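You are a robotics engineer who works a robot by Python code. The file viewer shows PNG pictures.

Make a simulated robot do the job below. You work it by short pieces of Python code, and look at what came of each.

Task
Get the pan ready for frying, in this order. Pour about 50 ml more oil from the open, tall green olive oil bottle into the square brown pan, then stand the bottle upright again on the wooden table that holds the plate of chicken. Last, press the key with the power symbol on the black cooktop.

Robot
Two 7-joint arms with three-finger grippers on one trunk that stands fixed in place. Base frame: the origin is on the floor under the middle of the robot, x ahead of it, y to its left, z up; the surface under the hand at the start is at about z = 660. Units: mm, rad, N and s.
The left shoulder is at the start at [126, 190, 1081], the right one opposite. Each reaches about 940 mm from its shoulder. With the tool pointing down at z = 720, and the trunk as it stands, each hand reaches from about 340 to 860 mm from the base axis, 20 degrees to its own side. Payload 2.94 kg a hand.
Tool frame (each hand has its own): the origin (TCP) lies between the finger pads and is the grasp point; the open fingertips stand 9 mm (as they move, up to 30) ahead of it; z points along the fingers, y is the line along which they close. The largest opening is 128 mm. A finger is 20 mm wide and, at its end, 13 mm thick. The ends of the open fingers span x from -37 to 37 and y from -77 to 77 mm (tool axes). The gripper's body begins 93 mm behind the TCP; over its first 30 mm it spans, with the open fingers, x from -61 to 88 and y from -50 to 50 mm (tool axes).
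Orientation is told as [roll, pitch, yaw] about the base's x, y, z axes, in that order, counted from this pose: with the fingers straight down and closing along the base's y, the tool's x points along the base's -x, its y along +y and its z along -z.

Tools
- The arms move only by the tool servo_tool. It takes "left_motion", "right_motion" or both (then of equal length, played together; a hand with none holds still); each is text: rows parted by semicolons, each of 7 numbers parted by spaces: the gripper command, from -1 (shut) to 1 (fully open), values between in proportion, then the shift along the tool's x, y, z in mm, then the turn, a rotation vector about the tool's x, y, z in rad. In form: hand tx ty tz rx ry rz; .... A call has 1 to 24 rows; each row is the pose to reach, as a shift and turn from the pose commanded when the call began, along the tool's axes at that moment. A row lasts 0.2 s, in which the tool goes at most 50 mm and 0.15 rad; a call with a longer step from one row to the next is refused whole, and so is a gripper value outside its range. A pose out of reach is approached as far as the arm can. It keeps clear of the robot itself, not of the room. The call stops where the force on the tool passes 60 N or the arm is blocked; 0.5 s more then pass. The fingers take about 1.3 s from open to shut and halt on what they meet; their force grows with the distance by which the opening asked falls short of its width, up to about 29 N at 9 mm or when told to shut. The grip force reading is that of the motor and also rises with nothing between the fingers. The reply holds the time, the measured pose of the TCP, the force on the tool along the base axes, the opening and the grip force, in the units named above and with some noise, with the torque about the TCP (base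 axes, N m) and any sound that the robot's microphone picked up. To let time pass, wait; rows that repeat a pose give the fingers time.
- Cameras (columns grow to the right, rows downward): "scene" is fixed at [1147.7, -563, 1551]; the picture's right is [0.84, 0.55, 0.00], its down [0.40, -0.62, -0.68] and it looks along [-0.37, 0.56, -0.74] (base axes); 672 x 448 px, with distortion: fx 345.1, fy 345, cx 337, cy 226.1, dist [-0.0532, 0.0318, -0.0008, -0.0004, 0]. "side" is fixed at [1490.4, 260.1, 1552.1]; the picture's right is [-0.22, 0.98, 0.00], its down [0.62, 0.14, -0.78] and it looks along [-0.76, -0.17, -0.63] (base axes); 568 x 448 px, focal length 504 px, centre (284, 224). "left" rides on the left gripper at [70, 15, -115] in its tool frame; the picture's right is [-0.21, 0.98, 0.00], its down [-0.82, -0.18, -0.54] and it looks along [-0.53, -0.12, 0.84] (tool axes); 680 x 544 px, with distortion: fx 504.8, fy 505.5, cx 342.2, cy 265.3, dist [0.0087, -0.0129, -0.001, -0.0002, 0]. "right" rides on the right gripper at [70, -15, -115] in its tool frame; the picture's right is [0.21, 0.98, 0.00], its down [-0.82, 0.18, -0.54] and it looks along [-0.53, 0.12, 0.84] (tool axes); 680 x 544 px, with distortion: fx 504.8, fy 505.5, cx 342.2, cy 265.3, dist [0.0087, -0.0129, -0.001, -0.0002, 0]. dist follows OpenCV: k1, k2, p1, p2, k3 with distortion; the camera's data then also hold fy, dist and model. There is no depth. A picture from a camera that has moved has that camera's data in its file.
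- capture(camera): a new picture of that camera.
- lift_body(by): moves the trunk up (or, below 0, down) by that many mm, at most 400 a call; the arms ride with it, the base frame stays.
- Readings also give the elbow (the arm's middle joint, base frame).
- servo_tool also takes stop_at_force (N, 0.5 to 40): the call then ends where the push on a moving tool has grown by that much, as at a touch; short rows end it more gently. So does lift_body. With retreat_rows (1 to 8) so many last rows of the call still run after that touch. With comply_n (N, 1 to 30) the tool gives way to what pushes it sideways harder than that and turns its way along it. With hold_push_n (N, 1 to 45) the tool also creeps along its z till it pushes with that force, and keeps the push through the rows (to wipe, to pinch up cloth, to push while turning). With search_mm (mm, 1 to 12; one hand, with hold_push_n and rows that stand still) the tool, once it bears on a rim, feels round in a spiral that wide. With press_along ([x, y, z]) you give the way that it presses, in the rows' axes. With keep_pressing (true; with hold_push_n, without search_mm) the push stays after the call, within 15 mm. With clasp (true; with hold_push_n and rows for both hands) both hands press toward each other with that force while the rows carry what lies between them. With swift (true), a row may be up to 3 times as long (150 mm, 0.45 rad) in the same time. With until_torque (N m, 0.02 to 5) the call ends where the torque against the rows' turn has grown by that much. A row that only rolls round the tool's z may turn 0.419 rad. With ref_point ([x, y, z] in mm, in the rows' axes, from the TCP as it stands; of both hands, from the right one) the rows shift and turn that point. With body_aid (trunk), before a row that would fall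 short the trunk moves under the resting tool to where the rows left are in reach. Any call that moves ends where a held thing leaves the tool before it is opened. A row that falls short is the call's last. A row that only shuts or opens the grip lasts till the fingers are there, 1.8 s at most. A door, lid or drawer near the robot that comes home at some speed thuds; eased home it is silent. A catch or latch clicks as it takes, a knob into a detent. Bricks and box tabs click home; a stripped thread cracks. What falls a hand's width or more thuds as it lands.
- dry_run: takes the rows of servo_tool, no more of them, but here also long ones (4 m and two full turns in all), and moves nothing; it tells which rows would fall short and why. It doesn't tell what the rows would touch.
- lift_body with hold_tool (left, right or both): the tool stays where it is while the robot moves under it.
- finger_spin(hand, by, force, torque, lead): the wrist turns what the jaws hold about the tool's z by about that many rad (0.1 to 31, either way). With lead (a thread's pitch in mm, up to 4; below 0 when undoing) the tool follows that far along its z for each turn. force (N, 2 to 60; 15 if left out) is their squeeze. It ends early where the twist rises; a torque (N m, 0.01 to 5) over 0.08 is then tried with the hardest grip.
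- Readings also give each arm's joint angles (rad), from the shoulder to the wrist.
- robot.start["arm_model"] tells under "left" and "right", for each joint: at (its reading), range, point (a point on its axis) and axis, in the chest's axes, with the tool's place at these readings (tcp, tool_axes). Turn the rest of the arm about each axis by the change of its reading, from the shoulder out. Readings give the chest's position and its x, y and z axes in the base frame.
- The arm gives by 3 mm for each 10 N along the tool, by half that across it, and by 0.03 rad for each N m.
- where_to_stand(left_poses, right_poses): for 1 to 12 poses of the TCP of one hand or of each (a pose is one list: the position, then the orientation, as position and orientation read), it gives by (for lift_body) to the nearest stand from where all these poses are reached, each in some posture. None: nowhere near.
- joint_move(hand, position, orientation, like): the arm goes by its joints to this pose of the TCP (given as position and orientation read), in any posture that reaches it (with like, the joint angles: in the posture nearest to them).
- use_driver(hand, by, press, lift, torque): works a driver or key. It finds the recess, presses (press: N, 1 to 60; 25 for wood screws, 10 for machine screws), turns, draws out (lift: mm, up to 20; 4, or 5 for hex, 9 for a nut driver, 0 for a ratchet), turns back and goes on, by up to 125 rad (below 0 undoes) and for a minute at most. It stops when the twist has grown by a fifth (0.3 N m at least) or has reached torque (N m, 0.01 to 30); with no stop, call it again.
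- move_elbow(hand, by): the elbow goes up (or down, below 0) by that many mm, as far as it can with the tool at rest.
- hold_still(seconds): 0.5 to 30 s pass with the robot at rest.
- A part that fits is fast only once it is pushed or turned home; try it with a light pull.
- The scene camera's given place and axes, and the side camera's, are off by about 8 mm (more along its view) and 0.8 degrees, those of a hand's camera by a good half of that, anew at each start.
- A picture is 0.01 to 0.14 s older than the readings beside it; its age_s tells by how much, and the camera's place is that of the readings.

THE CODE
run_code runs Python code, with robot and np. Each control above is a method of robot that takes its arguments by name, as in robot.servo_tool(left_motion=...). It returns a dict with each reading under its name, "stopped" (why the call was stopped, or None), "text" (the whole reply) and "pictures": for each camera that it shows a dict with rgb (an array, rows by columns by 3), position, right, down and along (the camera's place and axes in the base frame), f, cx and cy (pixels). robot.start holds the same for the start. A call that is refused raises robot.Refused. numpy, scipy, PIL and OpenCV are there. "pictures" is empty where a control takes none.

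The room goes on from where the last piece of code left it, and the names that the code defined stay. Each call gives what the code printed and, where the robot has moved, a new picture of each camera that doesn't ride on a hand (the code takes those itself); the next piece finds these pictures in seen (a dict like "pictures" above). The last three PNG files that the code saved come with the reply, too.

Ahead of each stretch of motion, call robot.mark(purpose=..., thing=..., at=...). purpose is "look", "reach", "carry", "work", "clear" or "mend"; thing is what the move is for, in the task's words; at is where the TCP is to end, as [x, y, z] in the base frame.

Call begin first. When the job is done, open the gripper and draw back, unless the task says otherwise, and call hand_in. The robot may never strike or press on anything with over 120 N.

Request:
begin()

```text
The code runs in /workdir/runs/start0.
time_s: 0.0
left_position: [428.9, 300.5, 1103.0]
left_orientation: [0.0, 0.0, -0.001]
left_wrist_force: [-0.1, 0.5, -0.7]
left_wrist_torque: [-0.01, -0.01, -0.01]
left_grip_width: 128.1
left_gripper_force: 0.1
left_joint angles: [1.981, 1.812, -0.658, 2.063, 2.138, -2.011, 0.939]
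left_elbow: [233.0, 523.7, 1182.0]
right_position: [639.8, -109.8, 1153.3]
right_orientation: [0.0, 0.0, 0.0]
right_wrist_force: [-0.8, -0.3, -0.4]
right_wrist_torque: [0.01, 0.0, 0.0]
right_grip_width: 127.9
right_gripper_force: 0.0
right_joint angles: [2.515, 1.028, -1.222, 1.274, -1.276, 2.011, -2.246]
right_elbow: [429.7, -326.1, 1239.3]
trunk travel left (down, up): [-282.0, 265.0]
chest position: [76.3, 0.2, 1080.9]
chest axes: [[0.8148, 0.0, -0.5798], [0.0, 1.0, 0.0], [0.5798, 0.0, 0.8148]]
at 0 s; pictures: scene, side
```

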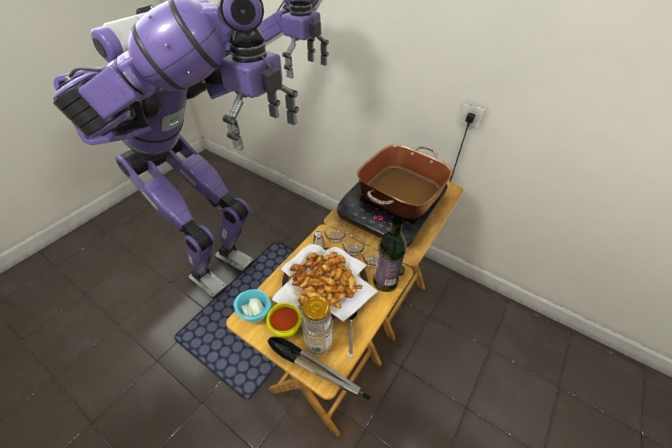

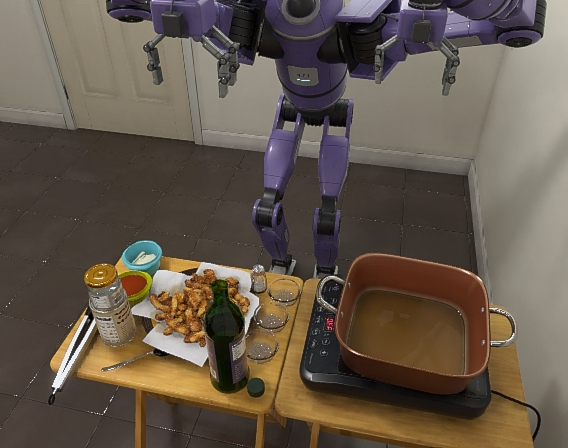

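```python
from PIL import Image
import cv2, json
print(robot.start.keys())
print(robot.start['arm_model'])
P={}
for c in ['scene','side','left','right']:
    r=robot.capture(camera=c)
    P[c]=r['pictures'][c]
    print(c,{k:v for k,v in P[c].items() if k!='rgb'})
def save(p,name,box=None,s=1):
    im=Image.fromarray(p['rgb'] if isinstance(p,dict) else p)
    if box: im=im.crop(box)
    im=im.resize((int(im.width*s),int(im.height*s)),Image.LANCZOS)
    im.save(name)
save(P['left'],'l.png',s=1.5);save(P['right'],'r.png',s=1.5)
save(P['side'],'side.png',(180,230,540,448),4)
```

```text
dict_keys(['stopped', 'text', 'time_s', 'left_position', 'left_orientation', 'left_wrist_force', 'left_wrist_torque', 'left_grip_width', 'left_gripper_force', 'left_joint angles', 'left_elbow', 'right_position', 'right_orientation', 'right_wrist_force', 'right_wrist_torque', 'right_grip_width', 'right_gripper_force', 'right_joint angles', 'right_elbow', 'trunk travel left (down, up)', 'chest position', 'chest axes', 'pictures', 'arm_model'])
{'left': {'at': [1.98077, 1.8113, -0.65712, 2.06298, 2.13733, -2.0101, 0.93881], 'range': [[-1.15192, 2.96706], [-0.40143, 2.56563], [-2.56563, 2.56563], [0.03491, 2.51327], [-2.86234, 2.86234], [-2.00713, 2.00713], [-3.00197, 3.00197]], 'point': [[20.0, 125.6, 0.0], [39.8, 189.7, 28.8], [45.7, 293.0, 63.5], [67.2, 524.2, 173.0], [92.7, 467.0, 265.9], [135.8, 300.2, 415.9], [167.7, 300.2, 371.1]], 'axis': [[0.0, -0.9553, -0.2955], [-0.3986, -0.271, 0.8762], [-0.0545, -0.9467, -0.3176], [0.9683, 0.0275, -0.2481], [-0.189, 0.7303, -0.6565], [-0.6573, -0.5907, -0.4679], [-0.5799, 0.0, 0.8147]], 'slides': [False, False, False, False, False, False, False], 'tcp': [273.9, 300.2, 222.0], 'tool_axes': [[-0.8147, 0.0, -0.5799], [0.0, 1.0, 0.0001], [0.5799, 0.0,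 -0.8147]]}, 'right': {'at': [2.51502, 1.02782, -1.22156, 1.27357, -1.27549, 2.00992, -2.24572], 'range': [[-1.15192, 2.96706], [-0.40143, 2.56563], [-2.56563, 2.56563], [0.03491, 2.51327], [-2.86234, 2.86234], [-2.00713, 2.00713], [-3.00197, 3.00197]], 'point': [[20.0, -125.6, 0.0], [32.7, -187.1, 37.3], [80.5, -236.9, 121.8], [194.8, -325.9, 333.8], [230.0, -271.6, 425.2], [278.8, -110.1, 579.3], [310.8, -110.1, 534.5]], 'axis': [[0.0, -0.9553, 0.2955], [0.8101, -0.1733, -0.5602], [0.4378, -0.4568, 0.7744], [-0.8946, -0.1358, 0.4256], [0.2136, 0.7067, 0.6745], [-0.6358, 0.6247, -0.4533], [0.5805, 0.0, -0.8143]], 'slides': [False, False, False, False, False, False, False], 'tcp': [417.0, -110.1, 385.5], 'tool_axes': [[-0.8143, -0.0001, -0.5805], [-0.0001, 1.0, 0.0], [0.5805, 0.0, -0.8143]]}}
scene {'position': array([1147.7, -563. , 1551. ]), 'right': array([0.8354, 0.5496, 0.    ]), 'down': array([ 0.4049, -0.6155, -0.6762]), 'along': array([-0.3717,  0.5649, -0.7367]), 'f': 345.1, 'cx': 337.0, 'cy': 226.1, 'fy': 345.0, 'dist': array([-0.0532,  0.0318, -0.0008, -0.0004,  0.    ]), 'model': 'radial', 'age_s': 0.123}
side {'position': array([1490.4,  260.1, 1552.1]), 'right': array([-0.2195,  0.9756,  0.    ]), 'down': array([ 0.6156,  0.1385, -0.7758]), 'along': array([-0.7569, -0.1703, -0.631 ]), 'f': 504.3, 'cx': 284.0, 'cy': 224.0, 'age_s': 0.108}
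left {'position': array([ 358.8,  316.4, 1216.8]), 'right': array([2.145e-01, 9.767e-01, 5.000e-04]), 'down': array([ 0.8214, -0.1806,  0.5411]), 'along': array([ 0.5286, -0.1157, -0.841 ]), 'f': 504.8, 'cx': 342.2, 'cy': 265.3, 'fy': 505.5, 'dist': array([ 0.0087, -0.0129, -0.001 , -0.0002,  0.    ]), 'model': 'radial', 'age_s': 0.101}
right {'position': array([ 569.5, -125.9, 1268.1]), 'right': array([-2.147e-01,  9.767e-01, -8.000e-04]), 'down': array([0.8213, 0.181 , 0.5411]), 'along': array([ 0.5286,  0.1155, -0.841 ]), 'f': 504.8, 'cx': 342.2, 'cy': 265.3, 'fy': 505.5, 'dist': array([ 0.0087, -0.0129, -0.001 , -0.0002,  0.    ]), 'model': 'radial', 'age_s': 0.109}
at 0 s; pictures: l.png, r.png, side.png
```

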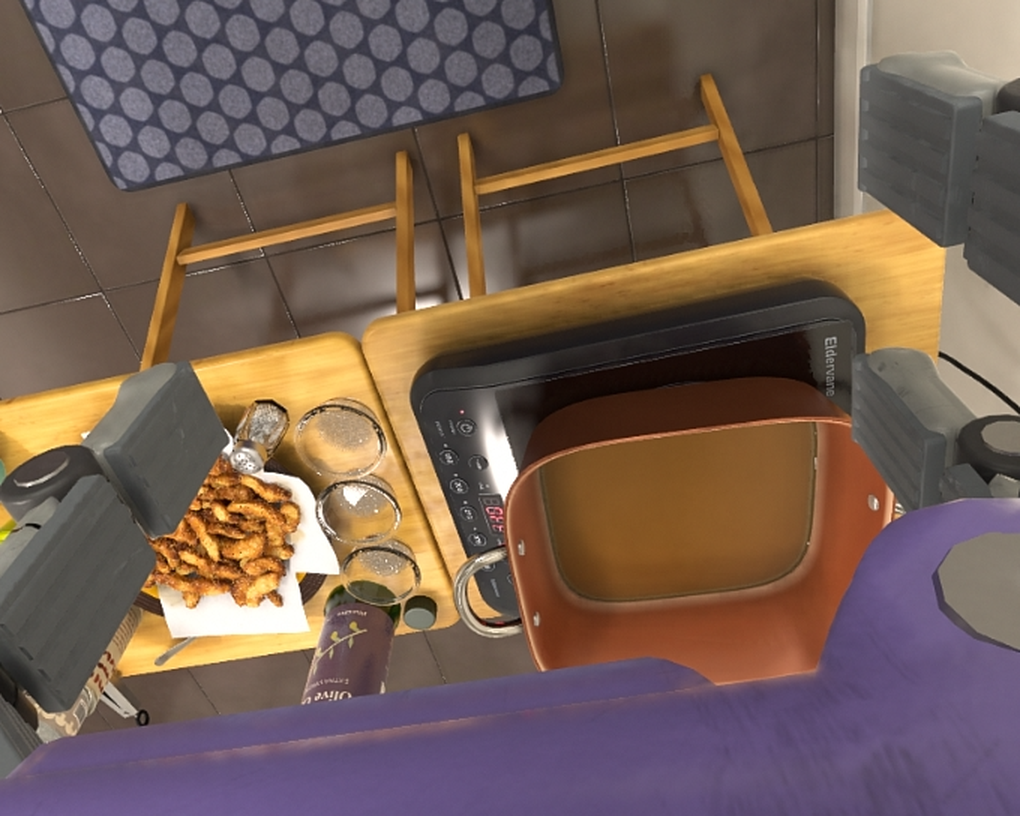

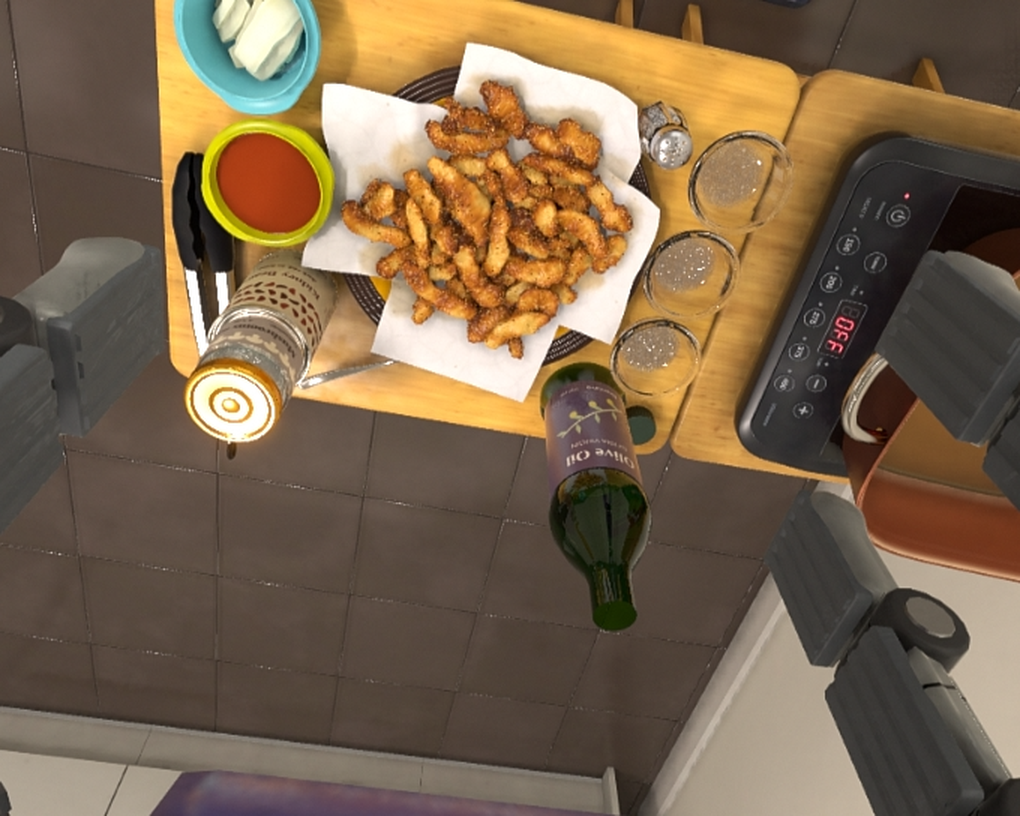

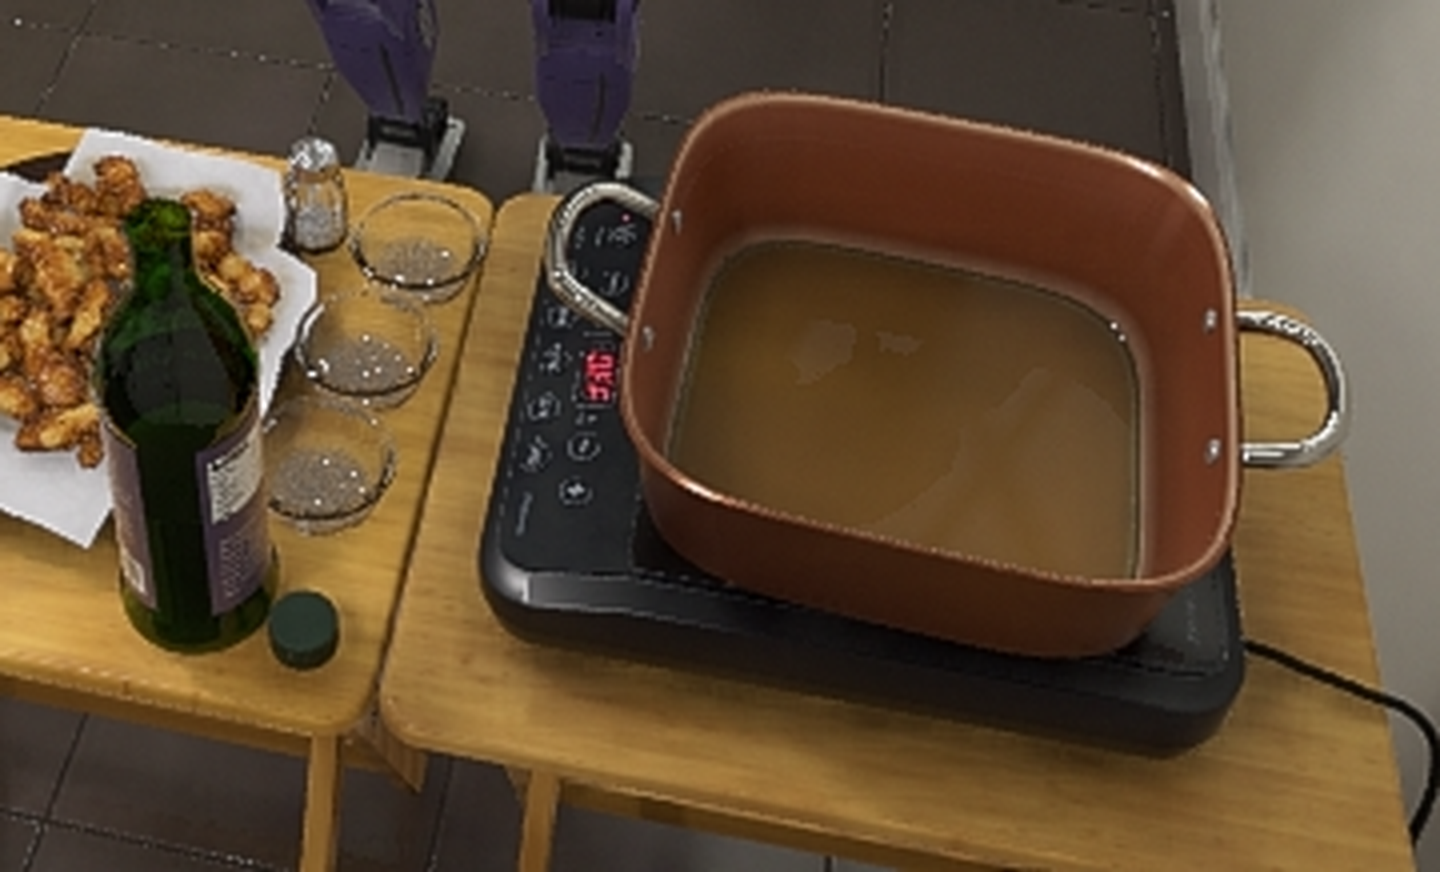

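```python
def avgcap(c,n=6):
    ps=[robot.capture(camera=c)['pictures'][c] for i in range(n)]
    p=dict(ps[-1]); p['rgb']=np.mean([q['rgb'].astype(float) for q in ps],0).round().astype(np.uint8)
    for k in ['position','right','down','along']: p[k]=np.mean([q[k] for q in ps],0)
    return p
for c in P: P[c]=avgcap(c)
P0=dict(P)
save(P['right'],'r.png',(340,220,460,440),5)
save(P['right'],'l.png',(480,80,680,330),4)
save(P['scene'],'side.png',(290,130,480,330),5)
```

```text
at 0 s; pictures: r.png, l.png, side.png
```

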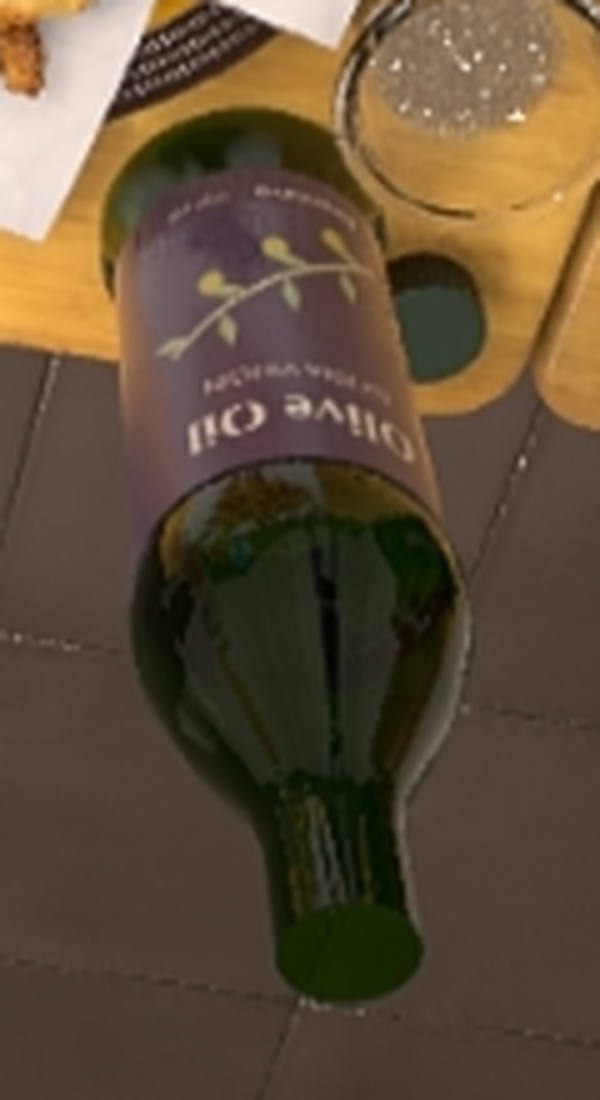

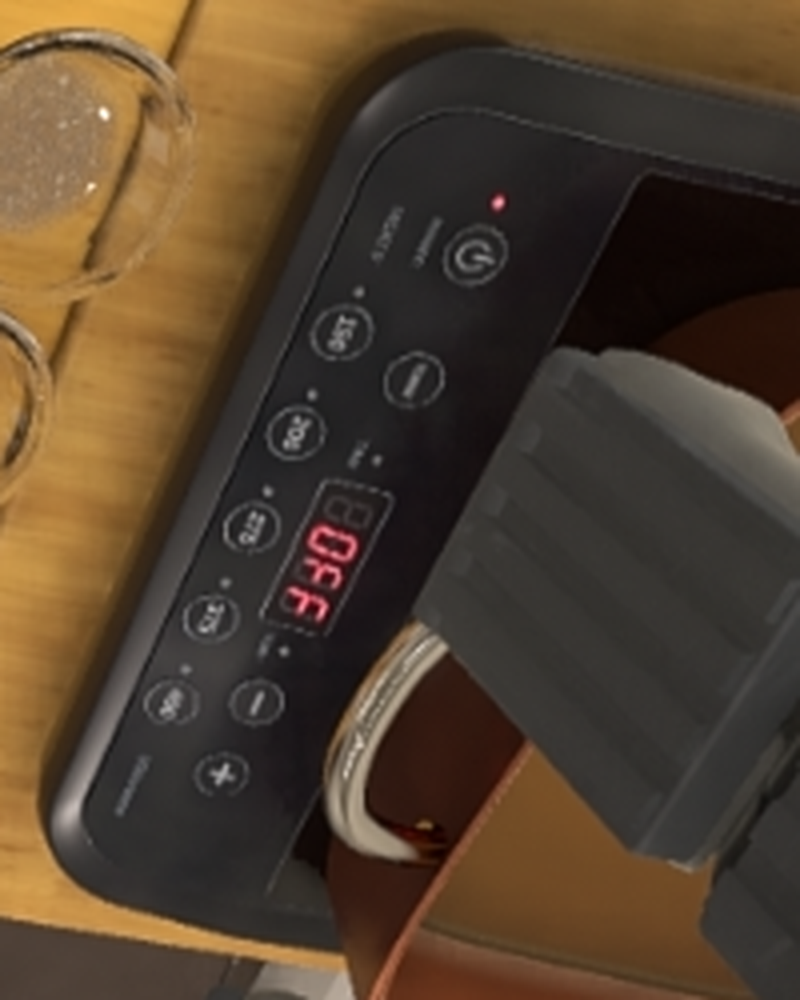

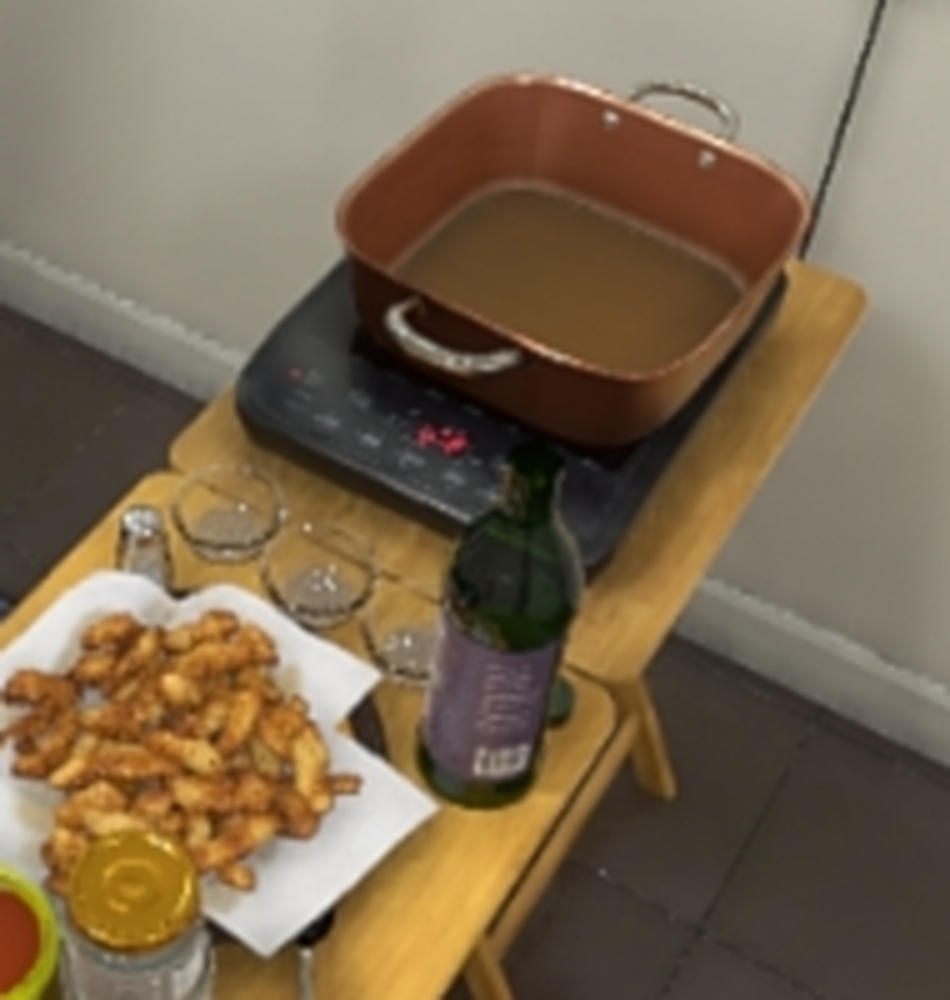

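```python
save(P['left'],'r.png',(190,230,400,480),5)
save(P['left'],'l.png',(400,180,640,480),4)
save(P['side'],'side.png',(190,255,370,415),6)
```

```text
at 0 s; pictures: r.png, l.png, side.png
```

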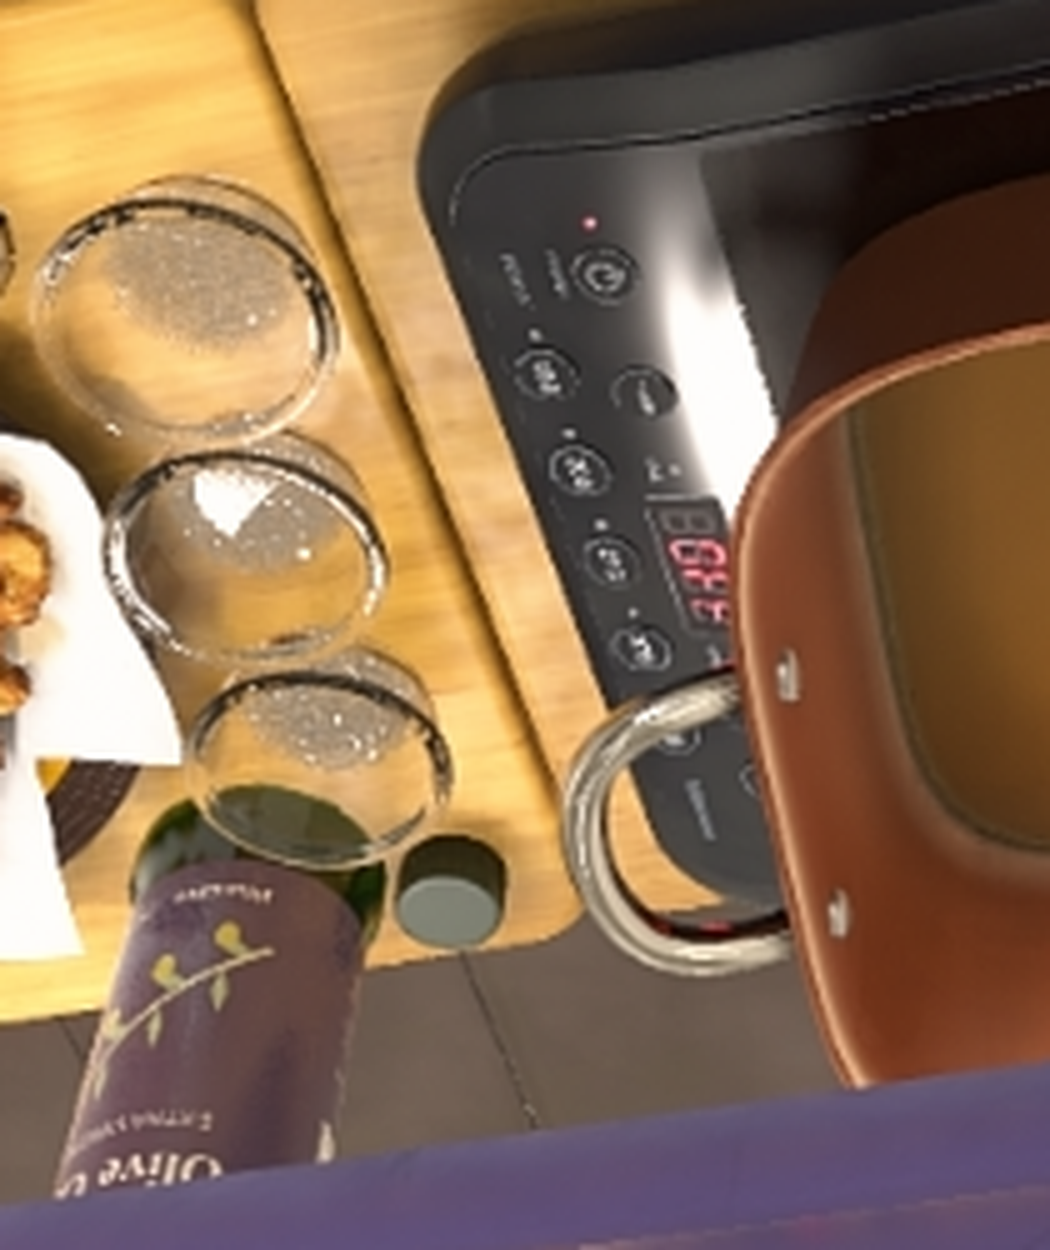

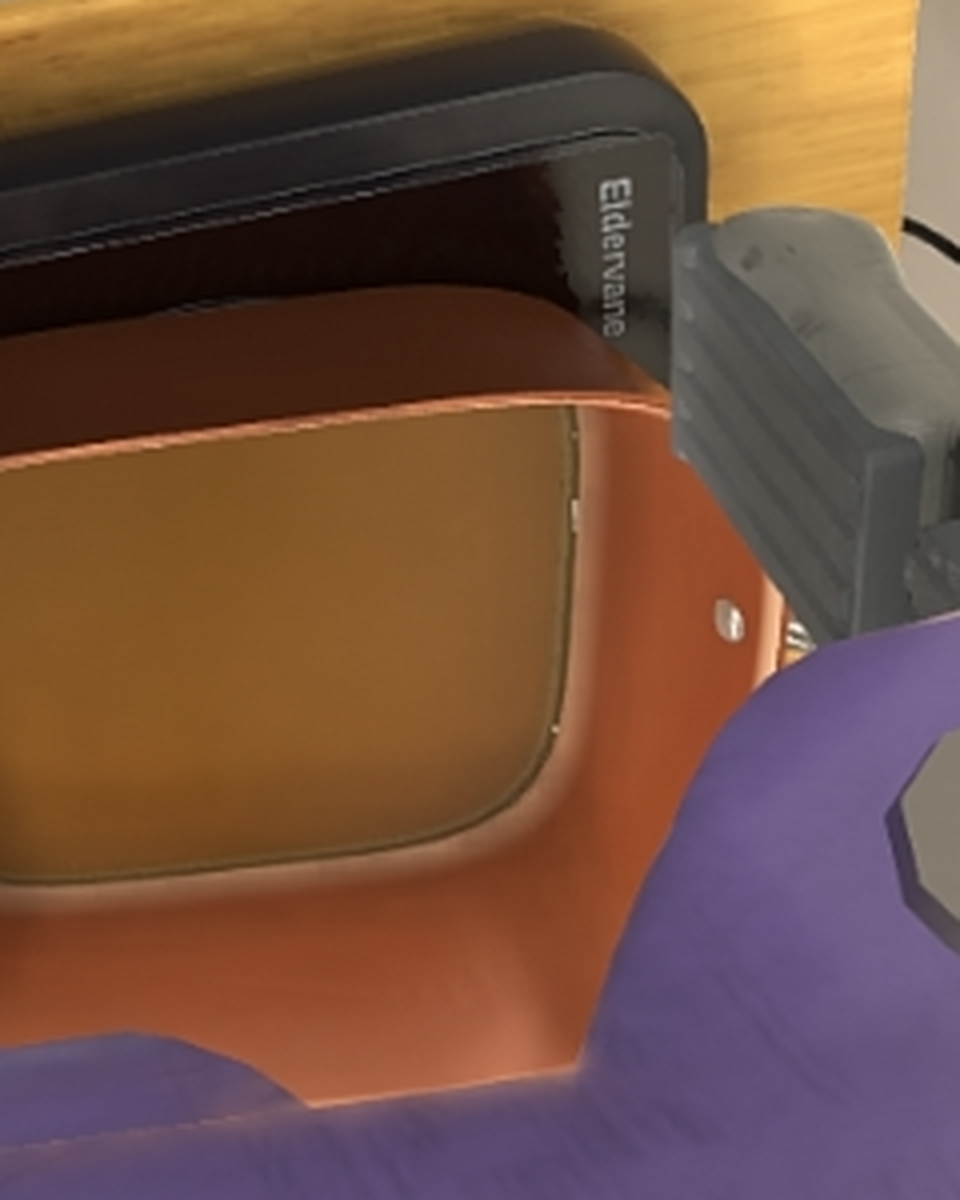

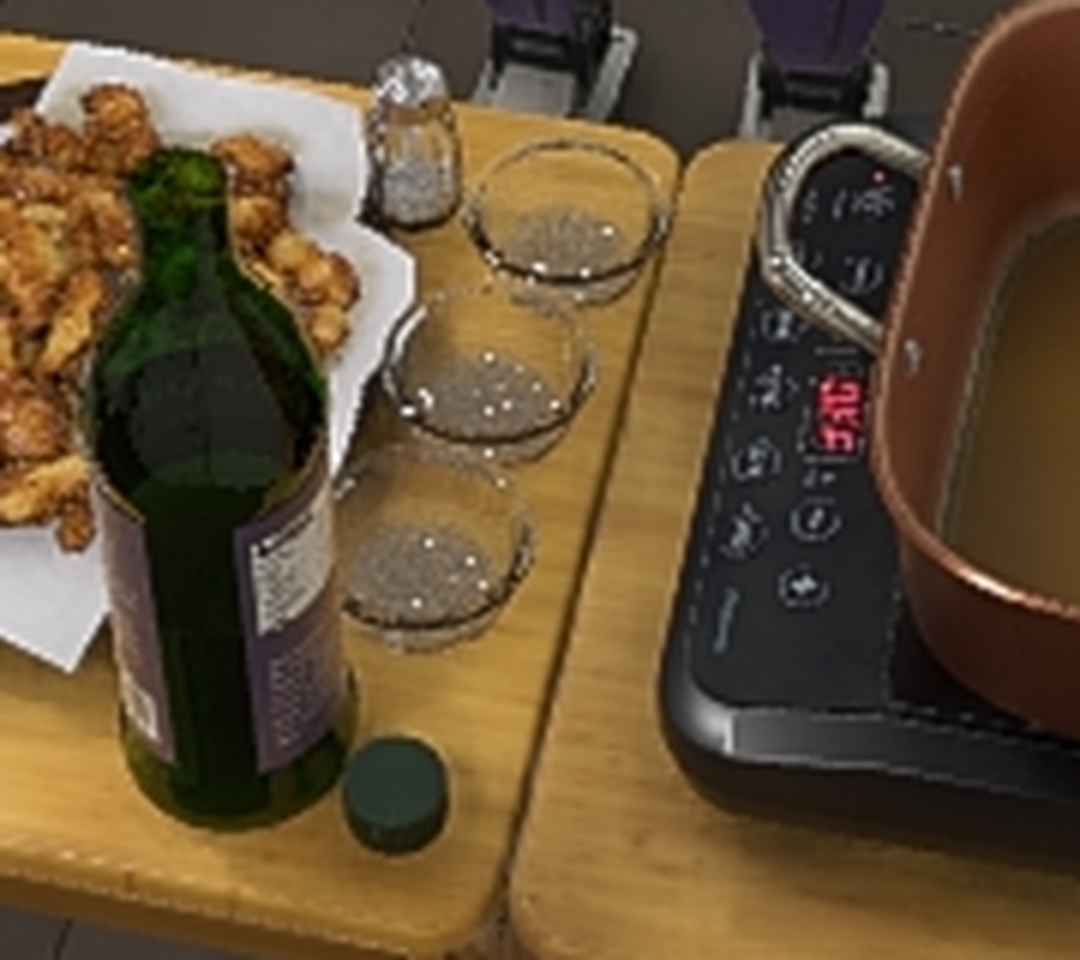

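```python
from scipy.spatial.transform import Rotation as Rot
from scipy.optimize import least_squares
def camR(p): 
    M=np.array([p['right'],p['down'],p['along']]); u,s,vt=np.linalg.svd(M); return u@vt
def K(p): return np.array([[p['f'],0,p['cx']],[0,p.get('fy',p['f']),p['cy']],[0,0,1.]])
def D(p): return np.array(p.get('dist',np.zeros(5)),float)
def proj(p,X):
    X=np.atleast_2d(np.array(X,float)); Xc=(X-p['position'])@camR(p).T
    uv,_=cv2.projectPoints(Xc.reshape(-1,1,3),np.zeros(3),np.zeros(3),K(p),D(p)); return uv.reshape(-1,2)
def ray(p,uv):
    n=cv2.undistortPoints(np.array([[uv]],float),K(p),D(p)).ravel(); d=camR(p).T@np.array([n[0],n[1],1]); return d/np.linalg.norm(d)
def onz(p,uv,z):
    d=ray(p,uv); return p['position']+d*(z-p['position'][2])/d[2]
def tri(obs):
    A=np.zeros((3,3));b=np.zeros(3)
    for p,uv in obs:
        d=ray(p,uv);M=np.eye(3)-np.outer(d,d);A+=M;b+=M@p['position']
    return np.linalg.solve(A,b)
R1=lambda x,y:('right',(480+x/4,80+y/4)); R2=lambda x,y:('right',(340+x/5,220+y/5)); R0=lambda x,y:('right',(x/1.5,y/1.5))
L1=lambda x,y:('left',(190+x/5,230+y/5)); L2=lambda x,y:('left',(400+x/4,180+y/4)); L0=lambda x,y:('left',(x/1.5,y/1.5))
S1=lambda x,y:('side',(190+x/6,255+y/6)); S0=lambda x,y:('side',(180+x/4,230+y/4)); C1=lambda x,y:('scene',(290+x/5,130+y/5))
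O={'led':[R1(498,203),L1(590,222),S1(879,177),C1(295,373)],
'power':[R1(475,255),L1(604,274),S1(873,202)],
'k150':[R1(341,333),L1(546,375)],'k200':[R1(296,432),L1(579,469),S1(783,322)],
'k275':[R1(251,526),L1(610,561),S1(772,388)],'k375':[R1(211,617),L1(640,650),S1(755,459)],
'k450':[R1(171,702),S1(741,529)],'minus':[R1(256,702),S1(816,520)],'plus':[R1(222,774),S1(802,586)],
'timer':[R1(414,380),L1(644,395),S1(862,273)],
'cap':[R2(432,333),L1(450,910),S1(396,781)],
'salt':[R0(670,148),L0(246,459),S1(412,78),C1(143,520)],
'nap1':[R2(40,241),L1(83,953),S1(72,672),C1(440,808)],
'nap2':[R2(340,50),L1(183,764),C1(382,676)],
'top':[R2(350,952),S1(177,175),C1(537,458)],
'riv1':[L1(788,675),S1(955,180)],'riv2':[L1(838,912),S1(912,355)],
'riv3':[L2(730,620),S0(1210,320),C1(611,119)],'riv4':[S0(1213,449),C1(707,158)],
'jar':[R0(231,405),C1(131,885),('side',(101,274))],
}
cams=['right','left','side','scene'];names=list(O)
X0=np.array([tri([(P0[c],uv) for c,uv in O[n]]) for n in names])
def adj(p,v):
    q=dict(p);q['position']=p['position']+v[:3];M=Rot.from_rotvec(v[3:]).as_matrix()
    for k in['right','down','along']:q[k]=M@p[k]
    return q
def res(x):
    Q={c:adj(P0[c],x[6*i:6*i+6]) for i,c in enumerate(cams)};X=x[24:].reshape(-1,3);r=[]
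    for n,Xi in zip(names,X):
        for c,uv in O[n]: r+=list((proj(Q[c],Xi)[0]-uv)/0.5)
    for i,c in enumerate(cams):
        s=0.55 if i<2 else 1
        r+=list(x[6*i:6*i+3]/(5*s))+list(x[6*i+3:6*i+6]/(0.008*s))
    return np.array(r)
sol=least_squares(res,np.r_[np.zeros(24),X0.ravel()],loss='soft_l1',x_scale='jac')
Q={c:adj(P0[c],sol.x[6*i:6*i+6]) for i,c in enumerate(cams)}
np.set_printoptions(precision=3,suppress=True,linewidth=150)
print(sol.x[:24].reshape(4,6))
X=dict(zip(names,sol.x[24:].reshape(-1,3)))
for n,x0 in zip(names,X0): print(n,X[n].round(1),x0.round(1),[np.linalg.norm(proj(Q[c],X[n])[0]-uv).round(1).item() for c,uv in O[n]])
```

```text
[[ 0.064  1.122 -2.615  0.001  0.001 -0.007]
 [-0.291 -1.617  2.967 -0.005 -0.    -0.001]
 [ 1.801  2.324 -1.464 -0.002 -0.007  0.003]
 [-0.965 -0.949  1.023  0.012 -0.004  0.023]]
led [683.5 198.5 710. ] [684.8 200.8 707.4] [0.2, 0.1, 0.3, 0.3]
power [698.2 198.4 711.5] [693.6 200.4 716.4] [0.2, 0.2, 0.3]
k150 [729.  174.7 706.2] [730.  178.7 700.9] [0.0, 0.0]
k200 [760.5 175.1 706.5] [755.5 177.2 711.4] [0.1, 0.1, 0.3]
k275 [792.5 175.3 706.7] [787.2 177.7 711.6] [0.2, 0.1, 0.3]
k375 [824.8 175.6 707.4] [819.6 177.9 712. ] [0.2, 0.2, 0.2]
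k450 [856.2 175.5 708.1] [851.2 175.4 716.3] [0.1, 0.3]
minus [849.  200.5 711.2] [844.1 200.  719.2] [0.0, 0.0]
plus [876.9 200.6 711.9] [871.9 200.1 719.8] [0.1, 0.2]
timer [736.2 198.9 712. ] [731.2 201.2 717.2] [0.1, 0.0, 0.2]
cap [953.   80.1 671.9] [947.5  83.  676.4] [0.3, 0.1, 0.3]
salt [684.2  13.7 720.9] [684.8  16.2 720.5] [1.0, 0.4, 0.7, 0.6]
nap1 [940.9 -37.2 678.5] [941.5 -36.5 676.2] [0.2, 0.0, 0.2, 0.3]
nap2 [862.9  25.4 683.7] [871.1  26.9 669.9] [0.4, 0.3, 0.6]
top [934.6  20.7 925.6] [938.2  20.7 926.4] [0.2, 0.3, 0.5]
riv1 [760.9 230.5 794.1] [752.8 233.9 799.4] [0.1, 0.1]
riv2 [841.3 226.2 794.3] [832.7 229.6 798.5] [0.1, 0.2]
riv3 [771.2 492.  794.4] [777.4 494.3 790.8] [0.0, 0.1, 0.1]
riv4 [851.4 487.7 795. ] [864.7 480.4 801. ] [0.0, 0.0]
jar [ 881.9 -252.1  839.4] [ 882.3 -252.   842.8] [0.1, 0.2, 0.3]
at 0 s; pictures: none, as the robot has not moved
```

```python
from PIL import ImageDraw
def circ(c,r,z,n=48): 
    t=np.linspace(0,2*np.pi,n);return np.c_[c[0]+r*np.cos(t),c[1]+r*np.sin(t),np.full(n,z)]
def overlay(p,curves,box,s,col=(255,0,255),gamma=1):
    a=p['rgb']
    if gamma!=1: a=(255*(a/255.)**gamma).astype(np.uint8)
    im=Image.fromarray(a).crop(box);im=im.resize((int(im.width*s),int(im.height*s)),Image.LANCZOS);d=ImageDraw.Draw(im)
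    for c in curves:
        uv=(proj(p,c)-box[:2])*s
        if len(uv)==1: u,v=uv[0];d.line([u-5,v,u+5,v],fill=col);d.line([u,v-5,u,v+5],fill=col)
        else: d.line([tuple(x) for x in uv],fill=col,width=1)
    return im
def hcat(ims):
    W=sum(i.width for i in ims);H=max(i.height for i in ims);o=Image.new('RGB',(W,H));x=0
    for i in ims:o.paste(i,(x,0));x+=i.width
    return o
B=np.array([934.6,20.7])
cs=[circ(B,39,657),circ(B,38,690),circ(B,38,800),circ(B,38,835),circ(B,14,893),circ(B,14,925.6)]
hcat([overlay(Q['right'],cs,(340,220,460,440),4,gamma=.6),overlay(Q['side'],cs,(190,260,270,410),6,gamma=.6),overlay(Q['scene'],cs,(365,205,420,305),9,gamma=.6)]).save('r.png')
for uv in [(790,90),(1000,122),(1170,165),(1225,240),(1240,400),(1232,530),(1150,585),(900,548),(700,495),(635,430),(630,330),(690,150)]:
    print(onz(Q['side'],S0(*uv)[1],812).round())
for uv in [(505,520),(520,475),(600,444),(800,415),(540,668),(720,683)]:
    print('L',onz(Q['left'],L0(*uv)[1],812).round())
```

```text
[669. 279. 812.]
[670. 389. 812.]
[684. 474. 812.]
[732. 498. 812.]
[834. 497. 812.]
[909. 487. 812.]
[945. 452. 812.]
[949. 348. 812.]
[941. 262. 812.]
[912. 229. 812.]
[854. 218. 812.]
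[727. 232. 812.]
L [715. 228. 812.]
L [678. 247. 812.]
L [663. 305. 812.]
L [668. 435. 812.]
L [881. 221. 812.]
L [932. 365. 812.]
at 0 s; pictures: r.png
```

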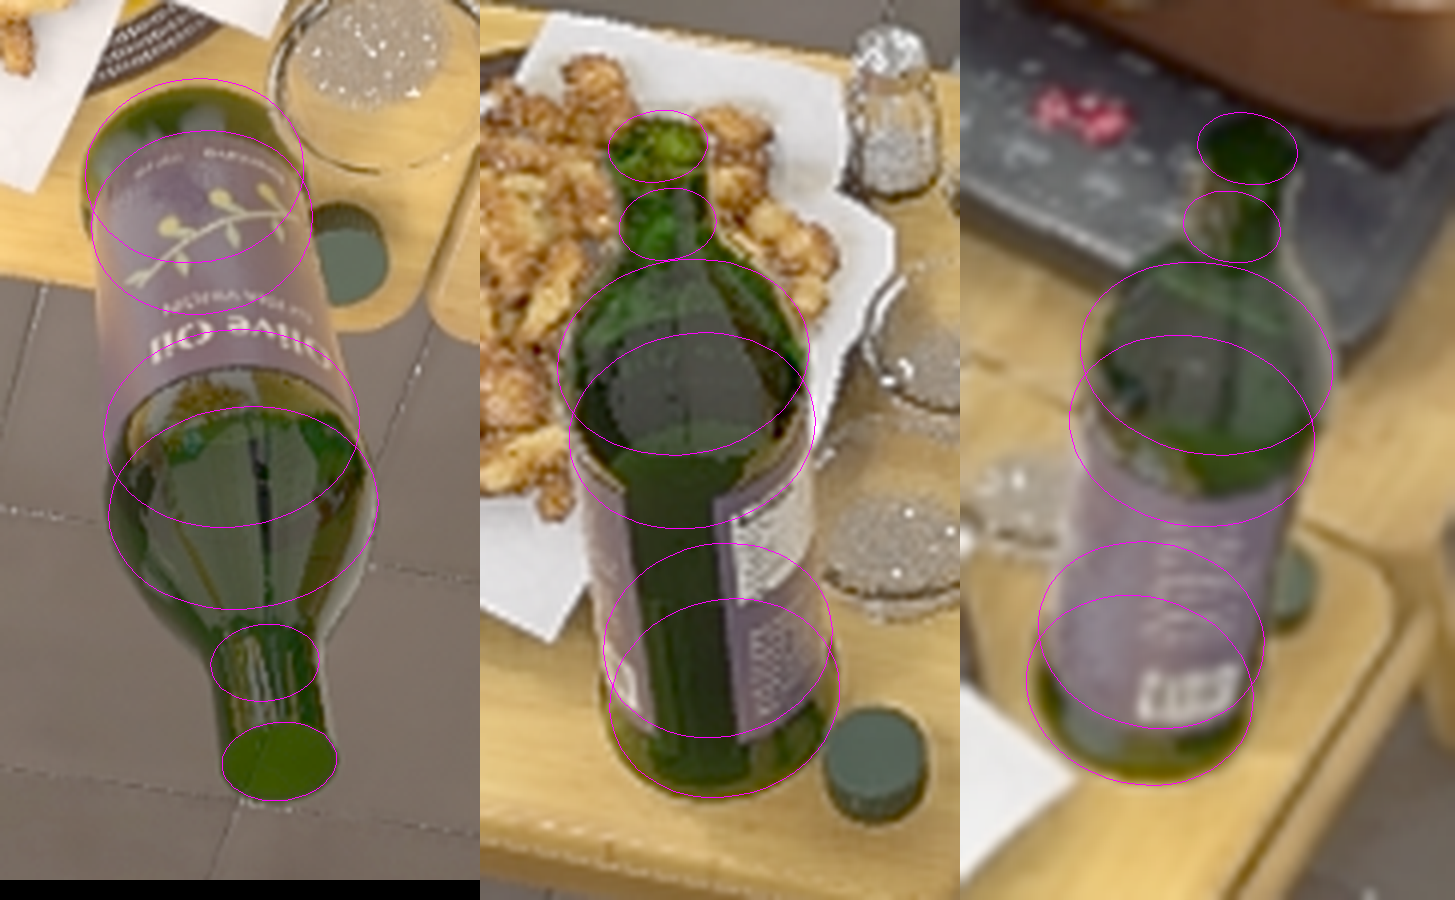

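```python
r=robot.capture(camera='side');print(r['text'])
for i in range(4):
    r=robot.hold_still(seconds=1.0);print(r['time_s'],r['right_wrist_force'],r['right_wrist_torque'],r['left_wrist_force'])
print(r['text'])
cs=[circ(B,35,z)[12:37] for z in (745,755,765)]
hcat([overlay(Q['side'],[],(195,290,260,400),8,gamma=.5),overlay(Q['side'],cs,(195,290,260,400),8,gamma=.5),overlay(Q['scene'],[circ(B,35,755)],(365,205,420,305),9,gamma=.5)]).save('r.png')
```

```text
taken
1.0 [0.7, 0.0, 0.2] [-0.03, 0.0, -0.01] [-0.3, -0.5, -1.4]
2.0 [-0.6, 0.4, 0.4] [0.01, 0.02, 0.01] [0.3, -0.4, -0.7]
3.0 [0.3, -1.1, -0.1] [-0.02, 0.0, 0.04] [0.5, -0.3, 0.3]
4.0 [0.9, 0.7, 0.2] [0.01, -0.01, 0.02] [0.1, -0.9, -0.3]
time_s: 4.0
left_position: [428.9, 300.5, 1103.0]
left_orientation: [0.0, 0.0, -0.001]
left_wrist_force: [0.1, -0.9, -0.3]
left_mean force: [-0.23, 0.08, 0.12]
left_wrist_torque: [0.01, -0.01, 0.0]
left_grip_width: 128.1
left_gripper_force: 0.1
left_joint angles: [1.981, 1.812, -0.658, 2.063, 2.138, -2.011, 0.939]
left_elbow: [233.0, 523.7, 1182.0]
right_position: [639.8, -109.8, 1153.3]
right_orientation: [0.0, 0.0, 0.0]
right_wrist_force: [0.9, 0.7, 0.2]
right_mean force: [-0.13, -0.15, 0.21]
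right_wrist_torque: [0.01, -0.01, 0.02]
right_grip_width: 127.9
right_gripper_force: 0.0
right_joint angles: [2.515, 1.028, -1.222, 1.274, -1.276, 2.011, -2.246]
right_elbow: [429.7, -326.1, 1239.3]
trunk travel left (down, up): [-282.0, 265.0]
chest position: [76.3, 0.2, 1080.9]
chest axes: [[0.8147, 0.0, -0.5798], [0.0, 1.0, 0.0], [0.5798, 0.0, 0.8147]]
at 4 s; pictures: scene, side, r.png
```

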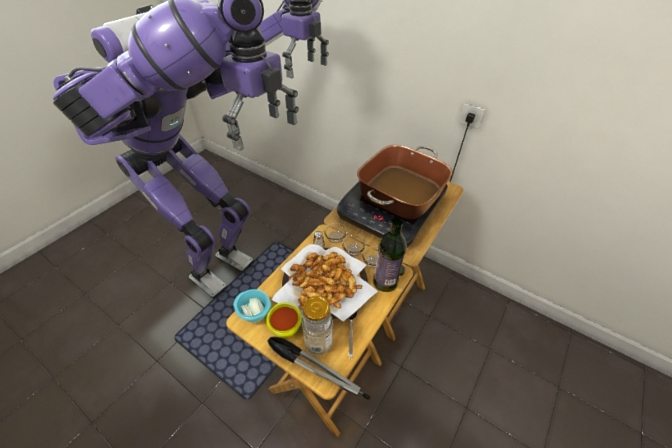

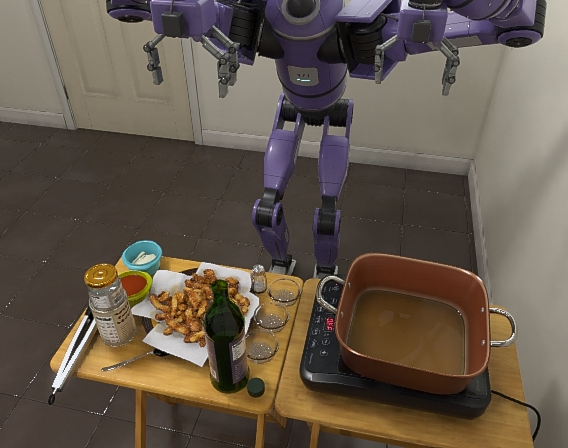

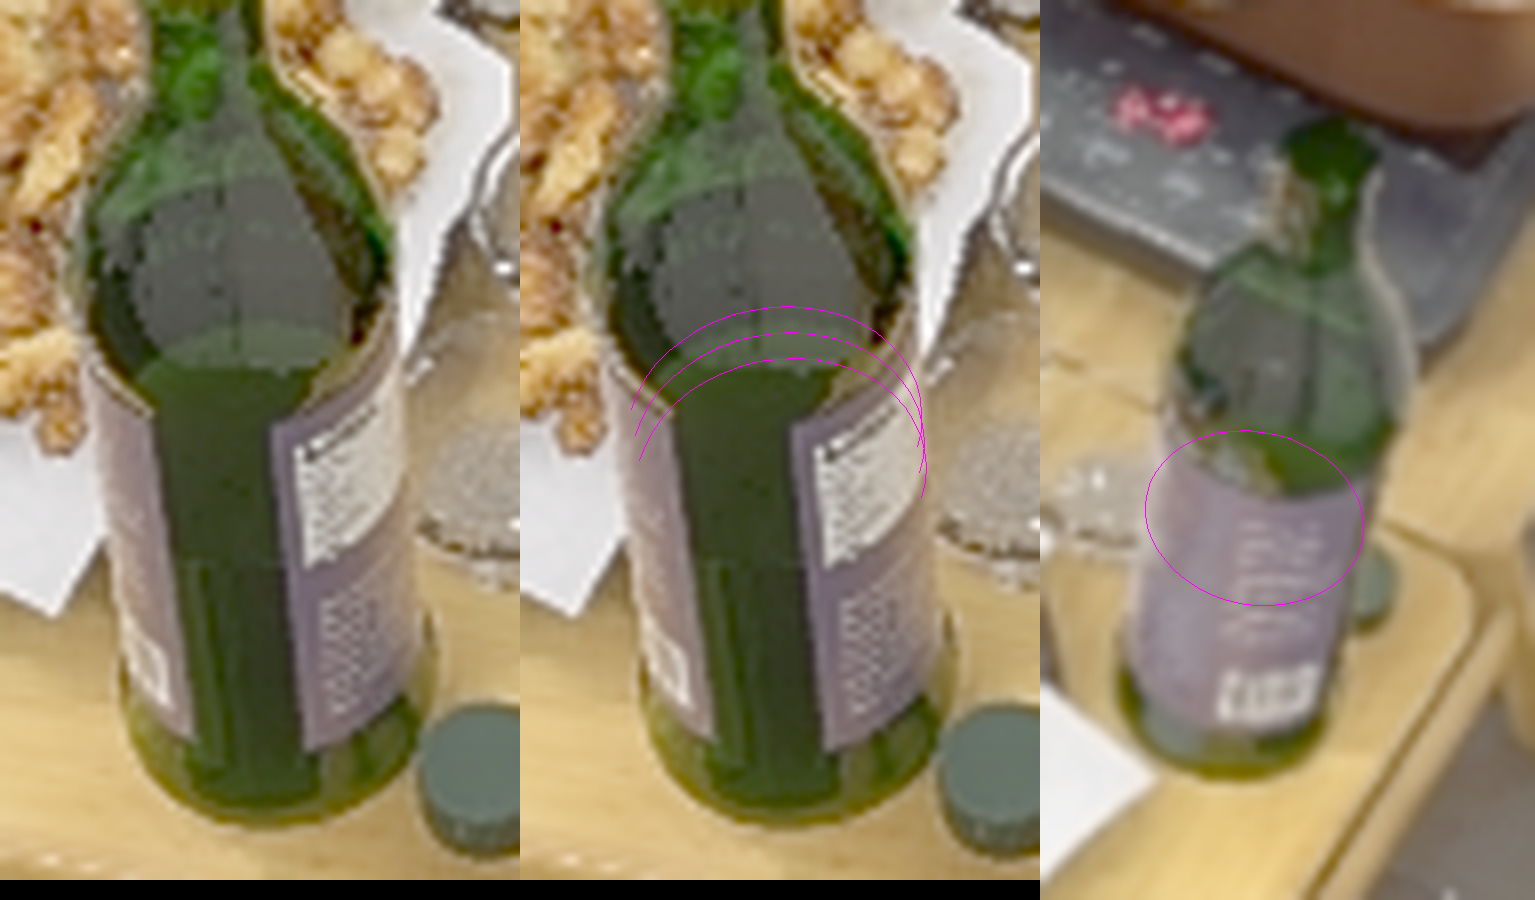

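```python
AM=robot.start['arm_model']
last=r
R_down=np.diag([-1.,1,-1])
def rpy2R(o): return Rot.from_euler('xyz',o).as_matrix()@R_down
def R2rpy(R): return Rot.from_matrix(R@R_down.T).as_euler('xyz')
def orth(M): u,s,vt=np.linalg.svd(M); return u@vt
def fk(h,q,st=None,pts=False):
    st=st or last
    m=AM[h];R=np.eye(3);t=np.zeros(3);J=[]
    for i in range(7):
        a=np.array(m['axis'][i]);a/=np.linalg.norm(a);p=np.array(m['point'][i]);J.append(R@p+t)
        Ri=Rot.from_rotvec(a*(q[i]-m['at'][i])).as_matrix();t=t+R@(p-Ri@p);R=R@Ri
    C=orth(np.array(st['chest axes']).T);c=np.array(st['chest position'])
    pos=C@(R@np.array(m['tcp'])+t)+c;Rt=C@R@orth(np.array(m['tool_axes']).T)
    if pts: return pos,Rt,np.array(J)@C.T+c
    return pos,Rt
print(fk('right',last['right_joint angles'],pts=True))
def ik(h,p,R,q0,w=0.5):
    lo,hi=np.array(AM[h]['range']).T
    def f(q):
        a,b=fk(h,q);return np.r_[a-p,300*Rot.from_matrix(b@R.T).as_rotvec(),w*(q-q0)]
    s=least_squares(f,np.clip(q0,lo+1e-3,hi-1e-3),bounds=(lo,hi));return s.x,np.linalg.norm(s.fun[:6])
def graspR(yaw,pitch,up):
    y,p=np.radians([yaw,pitch]);z=np.array([np.cos(y)*np.cos(p),np.sin(y)*np.cos(p),-np.sin(p)])
    yv=np.array([-np.sin(y),np.cos(y),0])*(-1 if up else 1);return np.c_[np.cross(yv,z),yv,z]
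def rows(p0,R0,poses,g):
    g=np.broadcast_to(g,len(poses))
    return '; '.join('%.3f %.2f %.2f %.2f %.5f %.5f %.5f'%(gi,*(R0.T@(p-p0)),*Rot.from_matrix(R0.T@R).as_rotvec()) for gi,(p,R) in zip(g,poses))
Rz=lambda d:Rot.from_euler('z',d,degrees=True).as_matrix()
def Rax(a,d): a=np.array(a,float);return Rot.from_rotvec(a/np.linalg.norm(a)*np.radians(d)).as_matrix()
pR0=np.array(last['right_position']);RR0=rpy2R(last['right_orientation'])
for up in (0,1):
    Rg=graspR(15,20,up);pg=np.array([*B,785.])
    poses=[]
    if up: poses.append((np.array([720,-60,1000.]),graspR(10,55,0)@Rz(90)))
    poses+=[(pg-120*Rg[:,2],Rg),(pg,Rg),(pg+[0,0,120],Rg)]
    for th in (45,88):
        M=Rz(15)@Rax([np.cos(.26),np.sin(.26),0],-th);poses.append((np.array([870,100+120*th/88,900]),M@Rg))
    print(robot.dry_run(right_motion=rows(pR0,RR0,poses,1))['text'])
    q=np.array(last['right_joint angles']);pp,RR=pR0,RR0
    for p,R in poses:
        for s in np.linspace(0,1,9)[1:]:
            q,e=ik('right',pp+(p-pp)*s,RR@Rot.from_rotvec(s*Rot.from_matrix(RR.T@R).as_rotvec()).as_matrix(),q)
        pp,RR=p,R;print(q,round(e,1),fk('right',q,pts=True)[2][3].round())
hcat([overlay(Q['right'],[],(210,30,450,270),4),overlay(Q['side'],[],(135,250,275,370),7)]).save('r.png')
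save(P['scene'],'l.png',(200,0,350,160),6)
save(P['side'],'side.png',(110,0,480,120),4)
```

```text
(array([ 639.457, -110.265, 1153.041]), array([[-1.   , -0.   ,  0.   ],
       [-0.   ,  1.   , -0.002],
       [-0.   , -0.002, -1.   ]]), array([[  92.595, -125.4  , 1069.303],
       [ 124.57 , -186.9  , 1092.329],
       [ 212.501, -236.717, 1133.457],
       [ 428.539, -325.759, 1239.893],
       [ 510.219, -271.429, 1293.912],
       [ 639.337, -109.875, 1391.069],
       [ 639.408, -109.965, 1336.015]]))
right hand would fall short: row 1, 2, 3 (row 1: joint 5 at its end (1 is at the shoulder); short by 35.0 mm and 0.105 rad; another posture of the arm reaches the last pose; with body_aid the robot looks for a place from which the rows are in reach)
[ 1.443  0.772 -0.762  1.585 -2.862  0.824 -2.252] 33.5 [ 407. -339.  897.]
[ 1.651  0.524 -0.874  0.921 -2.862  0.472 -2.292] 22.5 [ 451. -232.  920.]
[ 1.982  0.74  -1.388  1.162 -2.799  0.611 -1.792] 0.0 [ 480. -269. 1042.]
[ 2.571  0.234 -2.562  1.209 -2.794  0.698 -1.327] 0.0 [ 455.  -62. 1184.]
[ 2.424  0.025 -2.566  0.917 -2.692  0.92  -2.116] 0.0 [ 441.   -5. 1109.]
right hand would fall short: row 2, 3, 4, 5 (row 2: joint 5 at its end (1 is at the shoulder); short by 31.0 mm and 0.244 rad; another posture of the arm reaches the last pose; with body_aid the robot looks for a place from which the rows are in reach)
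[ 2.228  1.147 -1.286  1.803 -1.872  1.327 -0.53 ] 0.0 [ 428. -380. 1160.]
[ 1.442  0.771 -0.76   1.585 -2.862  0.824  0.887] 33.5 [ 406. -338.  897.]
[ 1.65   0.524 -0.872  0.921 -2.862  0.472  0.847] 22.5 [ 451. -232.  919.]
[ 1.982  0.74  -1.387  1.162 -2.799  0.611  1.349] 0.0 [ 480. -269. 1042.]
[ 2.572  0.233 -2.566  1.209 -2.793  0.697  1.818] 0.0 [ 455.  -61. 1184.]
[ 2.424  0.025 -2.566  0.917 -2.693  0.92   1.026] 0.0 [ 441.   -5. 1109.]
at 4 s; pictures: scene, side, r.png, l.png, side.png
```

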